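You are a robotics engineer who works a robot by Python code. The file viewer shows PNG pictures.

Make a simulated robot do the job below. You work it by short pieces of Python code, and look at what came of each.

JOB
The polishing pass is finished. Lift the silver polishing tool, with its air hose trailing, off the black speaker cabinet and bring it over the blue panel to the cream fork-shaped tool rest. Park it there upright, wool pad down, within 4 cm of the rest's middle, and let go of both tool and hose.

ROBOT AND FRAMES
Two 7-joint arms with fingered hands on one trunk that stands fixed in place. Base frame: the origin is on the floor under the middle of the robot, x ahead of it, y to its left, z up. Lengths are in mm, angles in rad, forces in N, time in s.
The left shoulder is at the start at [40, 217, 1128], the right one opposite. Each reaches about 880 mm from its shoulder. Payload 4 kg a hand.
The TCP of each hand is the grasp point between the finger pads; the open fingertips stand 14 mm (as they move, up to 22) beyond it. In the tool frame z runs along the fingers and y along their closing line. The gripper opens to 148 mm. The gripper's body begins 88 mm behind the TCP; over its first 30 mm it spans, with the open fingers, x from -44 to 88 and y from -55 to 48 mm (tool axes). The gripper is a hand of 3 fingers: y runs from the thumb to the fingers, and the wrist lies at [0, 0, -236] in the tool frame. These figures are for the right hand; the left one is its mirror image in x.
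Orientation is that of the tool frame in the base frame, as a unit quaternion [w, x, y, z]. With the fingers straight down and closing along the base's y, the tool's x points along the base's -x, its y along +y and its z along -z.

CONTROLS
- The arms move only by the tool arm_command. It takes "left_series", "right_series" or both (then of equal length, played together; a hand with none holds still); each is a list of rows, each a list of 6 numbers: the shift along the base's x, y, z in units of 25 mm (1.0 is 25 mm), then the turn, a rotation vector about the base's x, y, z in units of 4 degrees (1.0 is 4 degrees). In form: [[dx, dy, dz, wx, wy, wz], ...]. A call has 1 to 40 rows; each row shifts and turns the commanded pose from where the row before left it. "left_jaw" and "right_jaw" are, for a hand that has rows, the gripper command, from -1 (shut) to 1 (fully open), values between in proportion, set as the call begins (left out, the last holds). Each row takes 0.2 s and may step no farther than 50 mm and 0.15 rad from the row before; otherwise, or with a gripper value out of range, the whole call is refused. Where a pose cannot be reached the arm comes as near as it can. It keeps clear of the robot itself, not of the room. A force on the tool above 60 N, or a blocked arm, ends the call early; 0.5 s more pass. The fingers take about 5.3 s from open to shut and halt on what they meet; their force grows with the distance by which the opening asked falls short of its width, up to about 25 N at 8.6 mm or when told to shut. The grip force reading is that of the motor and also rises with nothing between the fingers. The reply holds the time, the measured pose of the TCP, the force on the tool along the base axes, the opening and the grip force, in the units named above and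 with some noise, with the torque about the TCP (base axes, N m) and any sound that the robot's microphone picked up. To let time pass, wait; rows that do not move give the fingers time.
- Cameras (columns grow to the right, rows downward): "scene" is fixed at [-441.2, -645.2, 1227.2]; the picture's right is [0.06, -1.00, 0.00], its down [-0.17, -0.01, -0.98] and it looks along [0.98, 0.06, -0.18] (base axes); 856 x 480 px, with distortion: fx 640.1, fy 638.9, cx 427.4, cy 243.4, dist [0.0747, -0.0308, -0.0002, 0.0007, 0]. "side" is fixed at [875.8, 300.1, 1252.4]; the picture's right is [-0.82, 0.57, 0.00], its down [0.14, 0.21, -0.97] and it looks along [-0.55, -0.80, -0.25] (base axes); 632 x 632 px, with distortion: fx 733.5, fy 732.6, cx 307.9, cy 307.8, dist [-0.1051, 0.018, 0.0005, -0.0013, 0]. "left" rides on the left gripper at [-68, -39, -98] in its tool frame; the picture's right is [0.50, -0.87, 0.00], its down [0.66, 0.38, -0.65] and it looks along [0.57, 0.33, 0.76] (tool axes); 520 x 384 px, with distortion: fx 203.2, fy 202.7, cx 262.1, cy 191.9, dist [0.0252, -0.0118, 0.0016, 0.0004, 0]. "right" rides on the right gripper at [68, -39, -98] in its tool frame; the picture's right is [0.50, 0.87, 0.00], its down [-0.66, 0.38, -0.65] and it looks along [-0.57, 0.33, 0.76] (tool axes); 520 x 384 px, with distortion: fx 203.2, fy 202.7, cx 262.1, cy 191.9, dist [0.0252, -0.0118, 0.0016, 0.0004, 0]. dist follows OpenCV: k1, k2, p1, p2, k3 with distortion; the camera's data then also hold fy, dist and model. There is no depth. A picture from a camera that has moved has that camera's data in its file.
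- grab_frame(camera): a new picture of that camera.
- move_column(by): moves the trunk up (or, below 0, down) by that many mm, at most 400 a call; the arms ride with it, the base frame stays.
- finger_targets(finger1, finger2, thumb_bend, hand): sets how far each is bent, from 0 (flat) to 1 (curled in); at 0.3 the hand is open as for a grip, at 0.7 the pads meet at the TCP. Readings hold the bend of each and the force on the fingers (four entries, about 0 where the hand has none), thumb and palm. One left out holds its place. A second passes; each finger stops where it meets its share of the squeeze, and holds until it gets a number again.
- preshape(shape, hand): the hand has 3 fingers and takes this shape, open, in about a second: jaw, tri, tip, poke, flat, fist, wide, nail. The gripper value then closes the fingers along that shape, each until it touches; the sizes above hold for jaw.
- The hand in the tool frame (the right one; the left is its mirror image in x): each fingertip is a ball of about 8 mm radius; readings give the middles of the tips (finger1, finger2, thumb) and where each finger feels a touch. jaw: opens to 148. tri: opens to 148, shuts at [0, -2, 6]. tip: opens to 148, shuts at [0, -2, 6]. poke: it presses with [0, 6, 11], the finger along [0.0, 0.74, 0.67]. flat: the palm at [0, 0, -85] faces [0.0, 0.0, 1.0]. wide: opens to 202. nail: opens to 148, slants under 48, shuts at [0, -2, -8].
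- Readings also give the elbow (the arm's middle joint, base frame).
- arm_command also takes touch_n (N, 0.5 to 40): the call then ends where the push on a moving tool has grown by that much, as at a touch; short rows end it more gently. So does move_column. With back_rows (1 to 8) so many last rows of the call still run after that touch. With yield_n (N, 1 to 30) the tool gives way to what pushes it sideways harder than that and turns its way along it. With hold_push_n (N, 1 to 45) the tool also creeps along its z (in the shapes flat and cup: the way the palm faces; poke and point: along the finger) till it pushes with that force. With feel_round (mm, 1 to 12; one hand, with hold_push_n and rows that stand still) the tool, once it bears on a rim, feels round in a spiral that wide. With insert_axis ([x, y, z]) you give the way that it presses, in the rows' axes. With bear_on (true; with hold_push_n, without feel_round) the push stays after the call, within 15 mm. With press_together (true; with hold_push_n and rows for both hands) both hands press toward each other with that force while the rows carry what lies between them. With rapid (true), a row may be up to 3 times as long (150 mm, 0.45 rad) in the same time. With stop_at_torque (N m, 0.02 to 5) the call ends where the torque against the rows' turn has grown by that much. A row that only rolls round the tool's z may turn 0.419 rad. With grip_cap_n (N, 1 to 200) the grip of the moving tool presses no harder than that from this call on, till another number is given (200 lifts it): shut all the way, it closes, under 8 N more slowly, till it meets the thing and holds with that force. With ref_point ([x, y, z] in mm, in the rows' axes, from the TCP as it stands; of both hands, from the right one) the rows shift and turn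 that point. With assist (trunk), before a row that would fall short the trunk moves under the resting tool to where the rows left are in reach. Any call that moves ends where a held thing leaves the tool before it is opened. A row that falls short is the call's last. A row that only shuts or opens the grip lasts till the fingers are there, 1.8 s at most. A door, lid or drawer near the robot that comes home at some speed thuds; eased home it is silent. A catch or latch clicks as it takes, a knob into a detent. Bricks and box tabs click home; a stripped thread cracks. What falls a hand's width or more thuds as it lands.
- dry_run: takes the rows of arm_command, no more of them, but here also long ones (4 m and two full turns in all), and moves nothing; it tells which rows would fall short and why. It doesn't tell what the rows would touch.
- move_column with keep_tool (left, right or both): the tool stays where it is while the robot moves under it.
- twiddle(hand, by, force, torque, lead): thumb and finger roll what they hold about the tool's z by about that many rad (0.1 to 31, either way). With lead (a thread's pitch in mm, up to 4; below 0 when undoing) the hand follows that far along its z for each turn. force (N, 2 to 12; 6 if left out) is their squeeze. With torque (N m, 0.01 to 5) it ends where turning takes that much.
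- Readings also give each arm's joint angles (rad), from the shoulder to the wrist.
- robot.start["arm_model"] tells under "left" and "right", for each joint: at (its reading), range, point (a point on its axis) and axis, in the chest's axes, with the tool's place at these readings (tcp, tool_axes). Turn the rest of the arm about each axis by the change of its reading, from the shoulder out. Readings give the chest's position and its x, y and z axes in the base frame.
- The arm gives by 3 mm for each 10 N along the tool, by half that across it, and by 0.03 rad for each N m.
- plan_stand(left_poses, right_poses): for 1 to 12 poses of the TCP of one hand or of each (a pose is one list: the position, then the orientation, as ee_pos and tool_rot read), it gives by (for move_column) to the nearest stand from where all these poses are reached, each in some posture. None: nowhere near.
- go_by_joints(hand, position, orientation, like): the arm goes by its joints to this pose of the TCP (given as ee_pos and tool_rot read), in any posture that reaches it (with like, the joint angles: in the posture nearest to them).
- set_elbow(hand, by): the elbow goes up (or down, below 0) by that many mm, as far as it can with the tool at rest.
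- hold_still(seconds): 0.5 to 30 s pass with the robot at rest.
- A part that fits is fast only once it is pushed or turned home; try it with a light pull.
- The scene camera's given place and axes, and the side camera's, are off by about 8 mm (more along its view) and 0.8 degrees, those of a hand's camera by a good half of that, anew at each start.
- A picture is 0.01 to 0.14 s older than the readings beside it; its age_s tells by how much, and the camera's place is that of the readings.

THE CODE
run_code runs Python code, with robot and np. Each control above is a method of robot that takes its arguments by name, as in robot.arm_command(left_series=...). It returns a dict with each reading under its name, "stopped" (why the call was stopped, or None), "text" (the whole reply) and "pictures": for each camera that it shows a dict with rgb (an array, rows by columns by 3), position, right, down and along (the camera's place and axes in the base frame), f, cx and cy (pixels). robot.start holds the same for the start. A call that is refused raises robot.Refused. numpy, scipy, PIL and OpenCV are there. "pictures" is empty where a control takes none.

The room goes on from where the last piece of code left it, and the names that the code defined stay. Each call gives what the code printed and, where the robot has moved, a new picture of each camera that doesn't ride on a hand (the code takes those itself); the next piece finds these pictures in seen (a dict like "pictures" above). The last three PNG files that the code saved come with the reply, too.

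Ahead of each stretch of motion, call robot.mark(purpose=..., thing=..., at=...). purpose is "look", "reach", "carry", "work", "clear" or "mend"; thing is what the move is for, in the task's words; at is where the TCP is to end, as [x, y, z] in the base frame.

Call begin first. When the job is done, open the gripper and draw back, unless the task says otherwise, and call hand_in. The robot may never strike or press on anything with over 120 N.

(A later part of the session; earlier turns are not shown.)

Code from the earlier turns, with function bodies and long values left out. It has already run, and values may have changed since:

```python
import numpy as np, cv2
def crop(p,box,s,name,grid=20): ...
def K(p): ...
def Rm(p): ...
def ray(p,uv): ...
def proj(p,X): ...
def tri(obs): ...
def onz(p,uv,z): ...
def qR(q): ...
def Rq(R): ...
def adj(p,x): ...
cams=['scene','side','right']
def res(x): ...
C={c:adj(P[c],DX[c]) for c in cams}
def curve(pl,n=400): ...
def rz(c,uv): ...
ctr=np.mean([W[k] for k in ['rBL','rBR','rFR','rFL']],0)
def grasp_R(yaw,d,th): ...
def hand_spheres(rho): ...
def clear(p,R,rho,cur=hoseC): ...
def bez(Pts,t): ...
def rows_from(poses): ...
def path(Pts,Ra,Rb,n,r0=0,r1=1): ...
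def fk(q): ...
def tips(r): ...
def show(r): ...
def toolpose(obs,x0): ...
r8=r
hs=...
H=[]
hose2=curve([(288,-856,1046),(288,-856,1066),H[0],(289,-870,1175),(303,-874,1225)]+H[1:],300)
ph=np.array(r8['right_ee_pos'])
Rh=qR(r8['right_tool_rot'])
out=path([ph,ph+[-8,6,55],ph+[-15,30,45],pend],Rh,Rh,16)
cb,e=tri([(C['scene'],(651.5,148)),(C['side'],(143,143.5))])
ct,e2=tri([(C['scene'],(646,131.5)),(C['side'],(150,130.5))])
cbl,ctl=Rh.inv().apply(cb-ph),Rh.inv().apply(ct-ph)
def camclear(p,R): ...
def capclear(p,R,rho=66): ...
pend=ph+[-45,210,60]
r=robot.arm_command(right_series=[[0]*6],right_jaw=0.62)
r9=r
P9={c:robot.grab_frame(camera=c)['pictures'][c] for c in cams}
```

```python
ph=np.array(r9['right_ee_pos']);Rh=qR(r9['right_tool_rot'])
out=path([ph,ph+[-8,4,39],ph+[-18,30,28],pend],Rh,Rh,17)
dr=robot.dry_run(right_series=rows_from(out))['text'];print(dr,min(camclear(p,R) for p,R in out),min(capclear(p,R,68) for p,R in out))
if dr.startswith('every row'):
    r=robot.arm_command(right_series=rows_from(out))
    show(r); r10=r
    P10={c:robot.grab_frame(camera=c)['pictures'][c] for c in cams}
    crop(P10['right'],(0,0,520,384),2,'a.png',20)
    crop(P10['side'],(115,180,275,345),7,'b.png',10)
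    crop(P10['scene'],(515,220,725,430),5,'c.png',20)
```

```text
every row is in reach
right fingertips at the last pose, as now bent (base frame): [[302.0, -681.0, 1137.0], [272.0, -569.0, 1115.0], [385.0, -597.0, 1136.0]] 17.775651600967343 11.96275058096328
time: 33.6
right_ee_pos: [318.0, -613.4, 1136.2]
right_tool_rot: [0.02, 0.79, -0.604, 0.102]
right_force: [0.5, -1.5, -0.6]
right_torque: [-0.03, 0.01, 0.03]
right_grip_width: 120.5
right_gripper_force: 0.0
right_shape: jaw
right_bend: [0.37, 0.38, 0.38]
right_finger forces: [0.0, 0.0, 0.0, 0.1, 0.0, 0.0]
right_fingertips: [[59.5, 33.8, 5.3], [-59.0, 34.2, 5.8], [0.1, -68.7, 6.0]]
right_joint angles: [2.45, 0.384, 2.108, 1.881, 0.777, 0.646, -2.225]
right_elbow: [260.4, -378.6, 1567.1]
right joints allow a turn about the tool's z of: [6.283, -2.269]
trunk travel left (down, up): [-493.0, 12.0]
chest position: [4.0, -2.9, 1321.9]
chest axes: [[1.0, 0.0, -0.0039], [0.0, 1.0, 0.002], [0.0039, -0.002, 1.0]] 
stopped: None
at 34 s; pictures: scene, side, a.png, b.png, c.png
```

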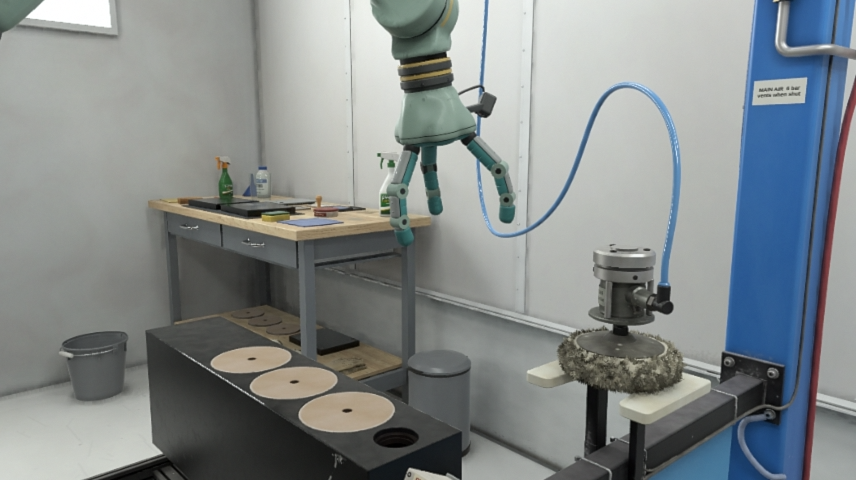

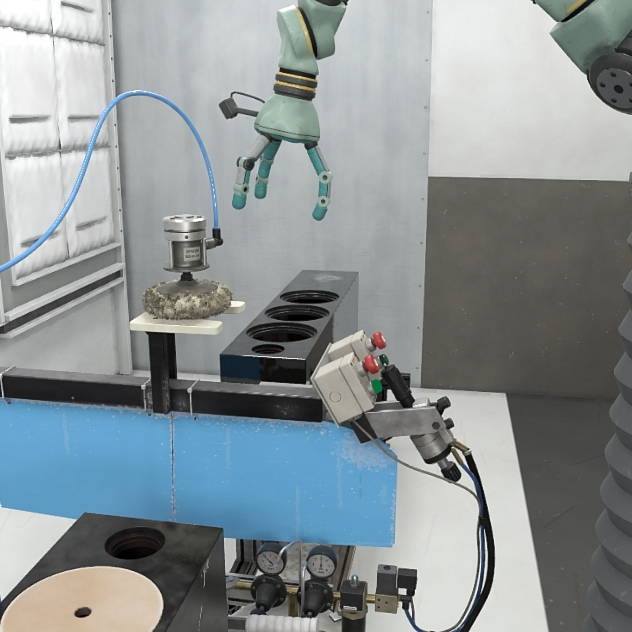

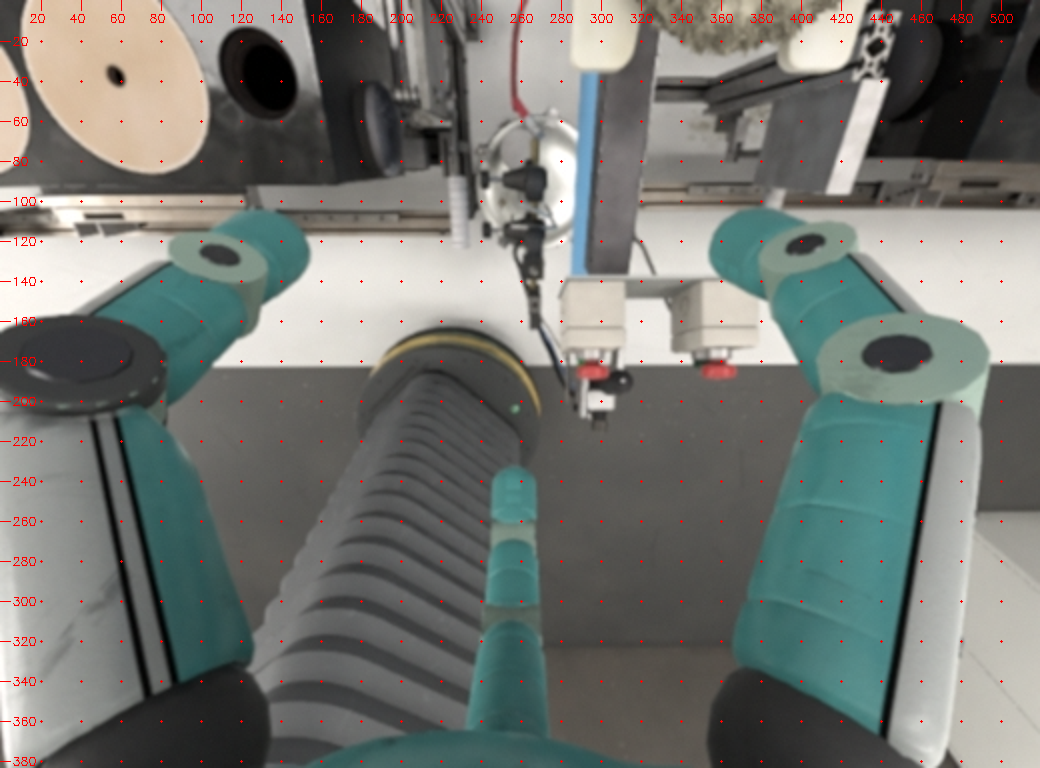

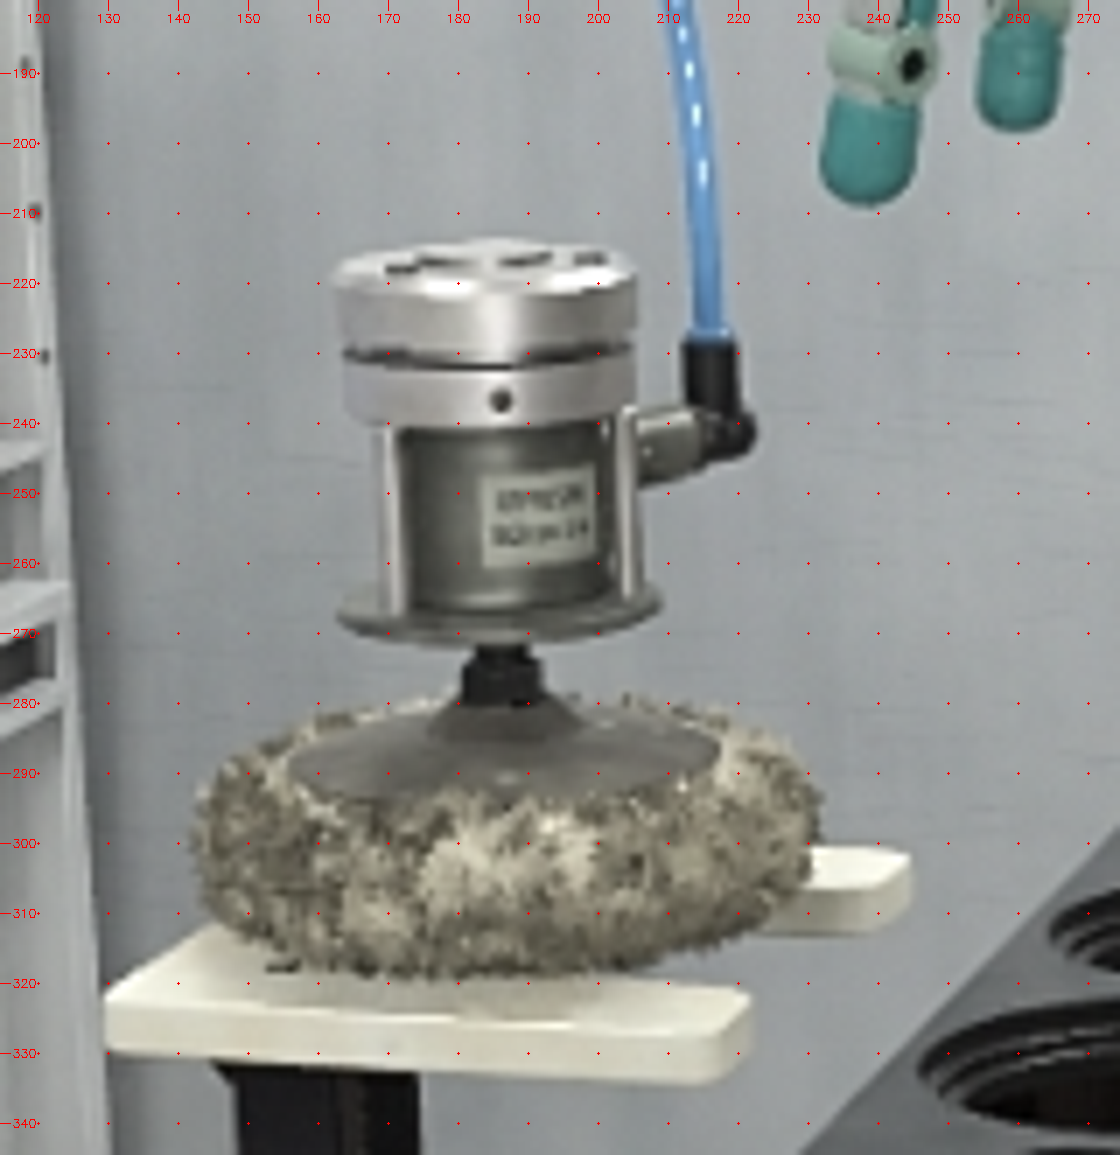

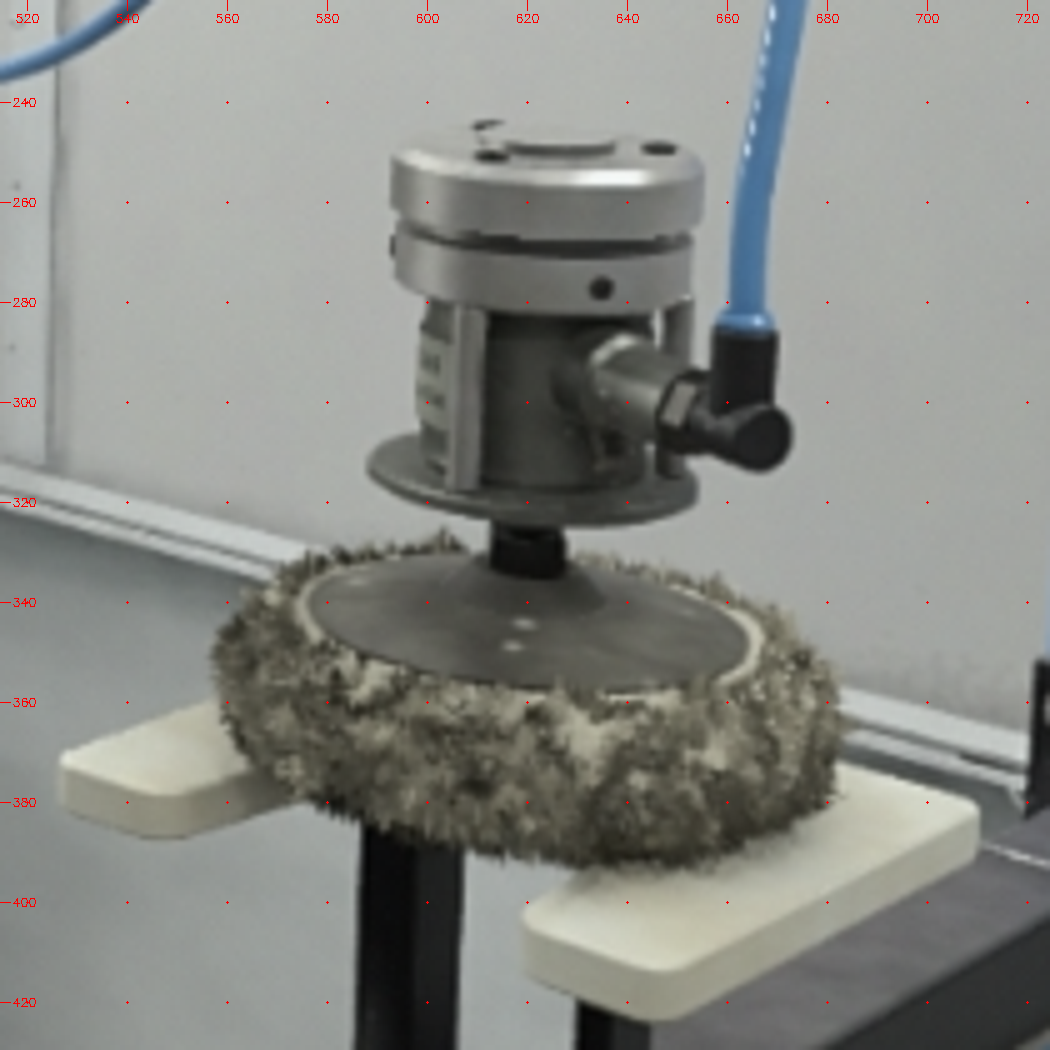

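```python
obs=[(C['side'],k,uv) for k,uv in dict(d3=(187.2,290.4),scrB=(198.8,216.4),scrC=(172,217.9),elbowtop=(215.8,227.3)).items()]+[(C['scene'],k,uv) for k,uv in dict(d1=(619.2,344.3),d2=(617.2,348.8),scrB=(612.7,250.7),scrA=(646.3,249.2),scrC=(612.2,244.6),elbowtop=(664,283)).items()]
tb,tR,e=toolpose(obs,np.r_[358,-828,928,0,0,.66]); print(tb,'tilt',np.degrees(np.arccos(tR.apply([0,0,1])[2])),'offset',np.linalg.norm((tb-ctr)[:2]),e)
g=lambda p:cv2.cvtColor(p['rgb'][290:395,555:690],cv2.COLOR_RGB2GRAY).astype(np.float32)
print(cv2.phaseCorrelate(g(P9['scene']),g(P10['scene'])))
```

```text
[ 362.2 -830.3  926.9] tilt 0.4136494228355821 offset 3.721535407568904 1.3035585933765503
((0.5123697063059041, -0.003697900505088114), 0.9871628684107986)
at 34 s; pictures: none, as the robot has not moved
```

Request:
hand_in()

```text
Handed in.
```

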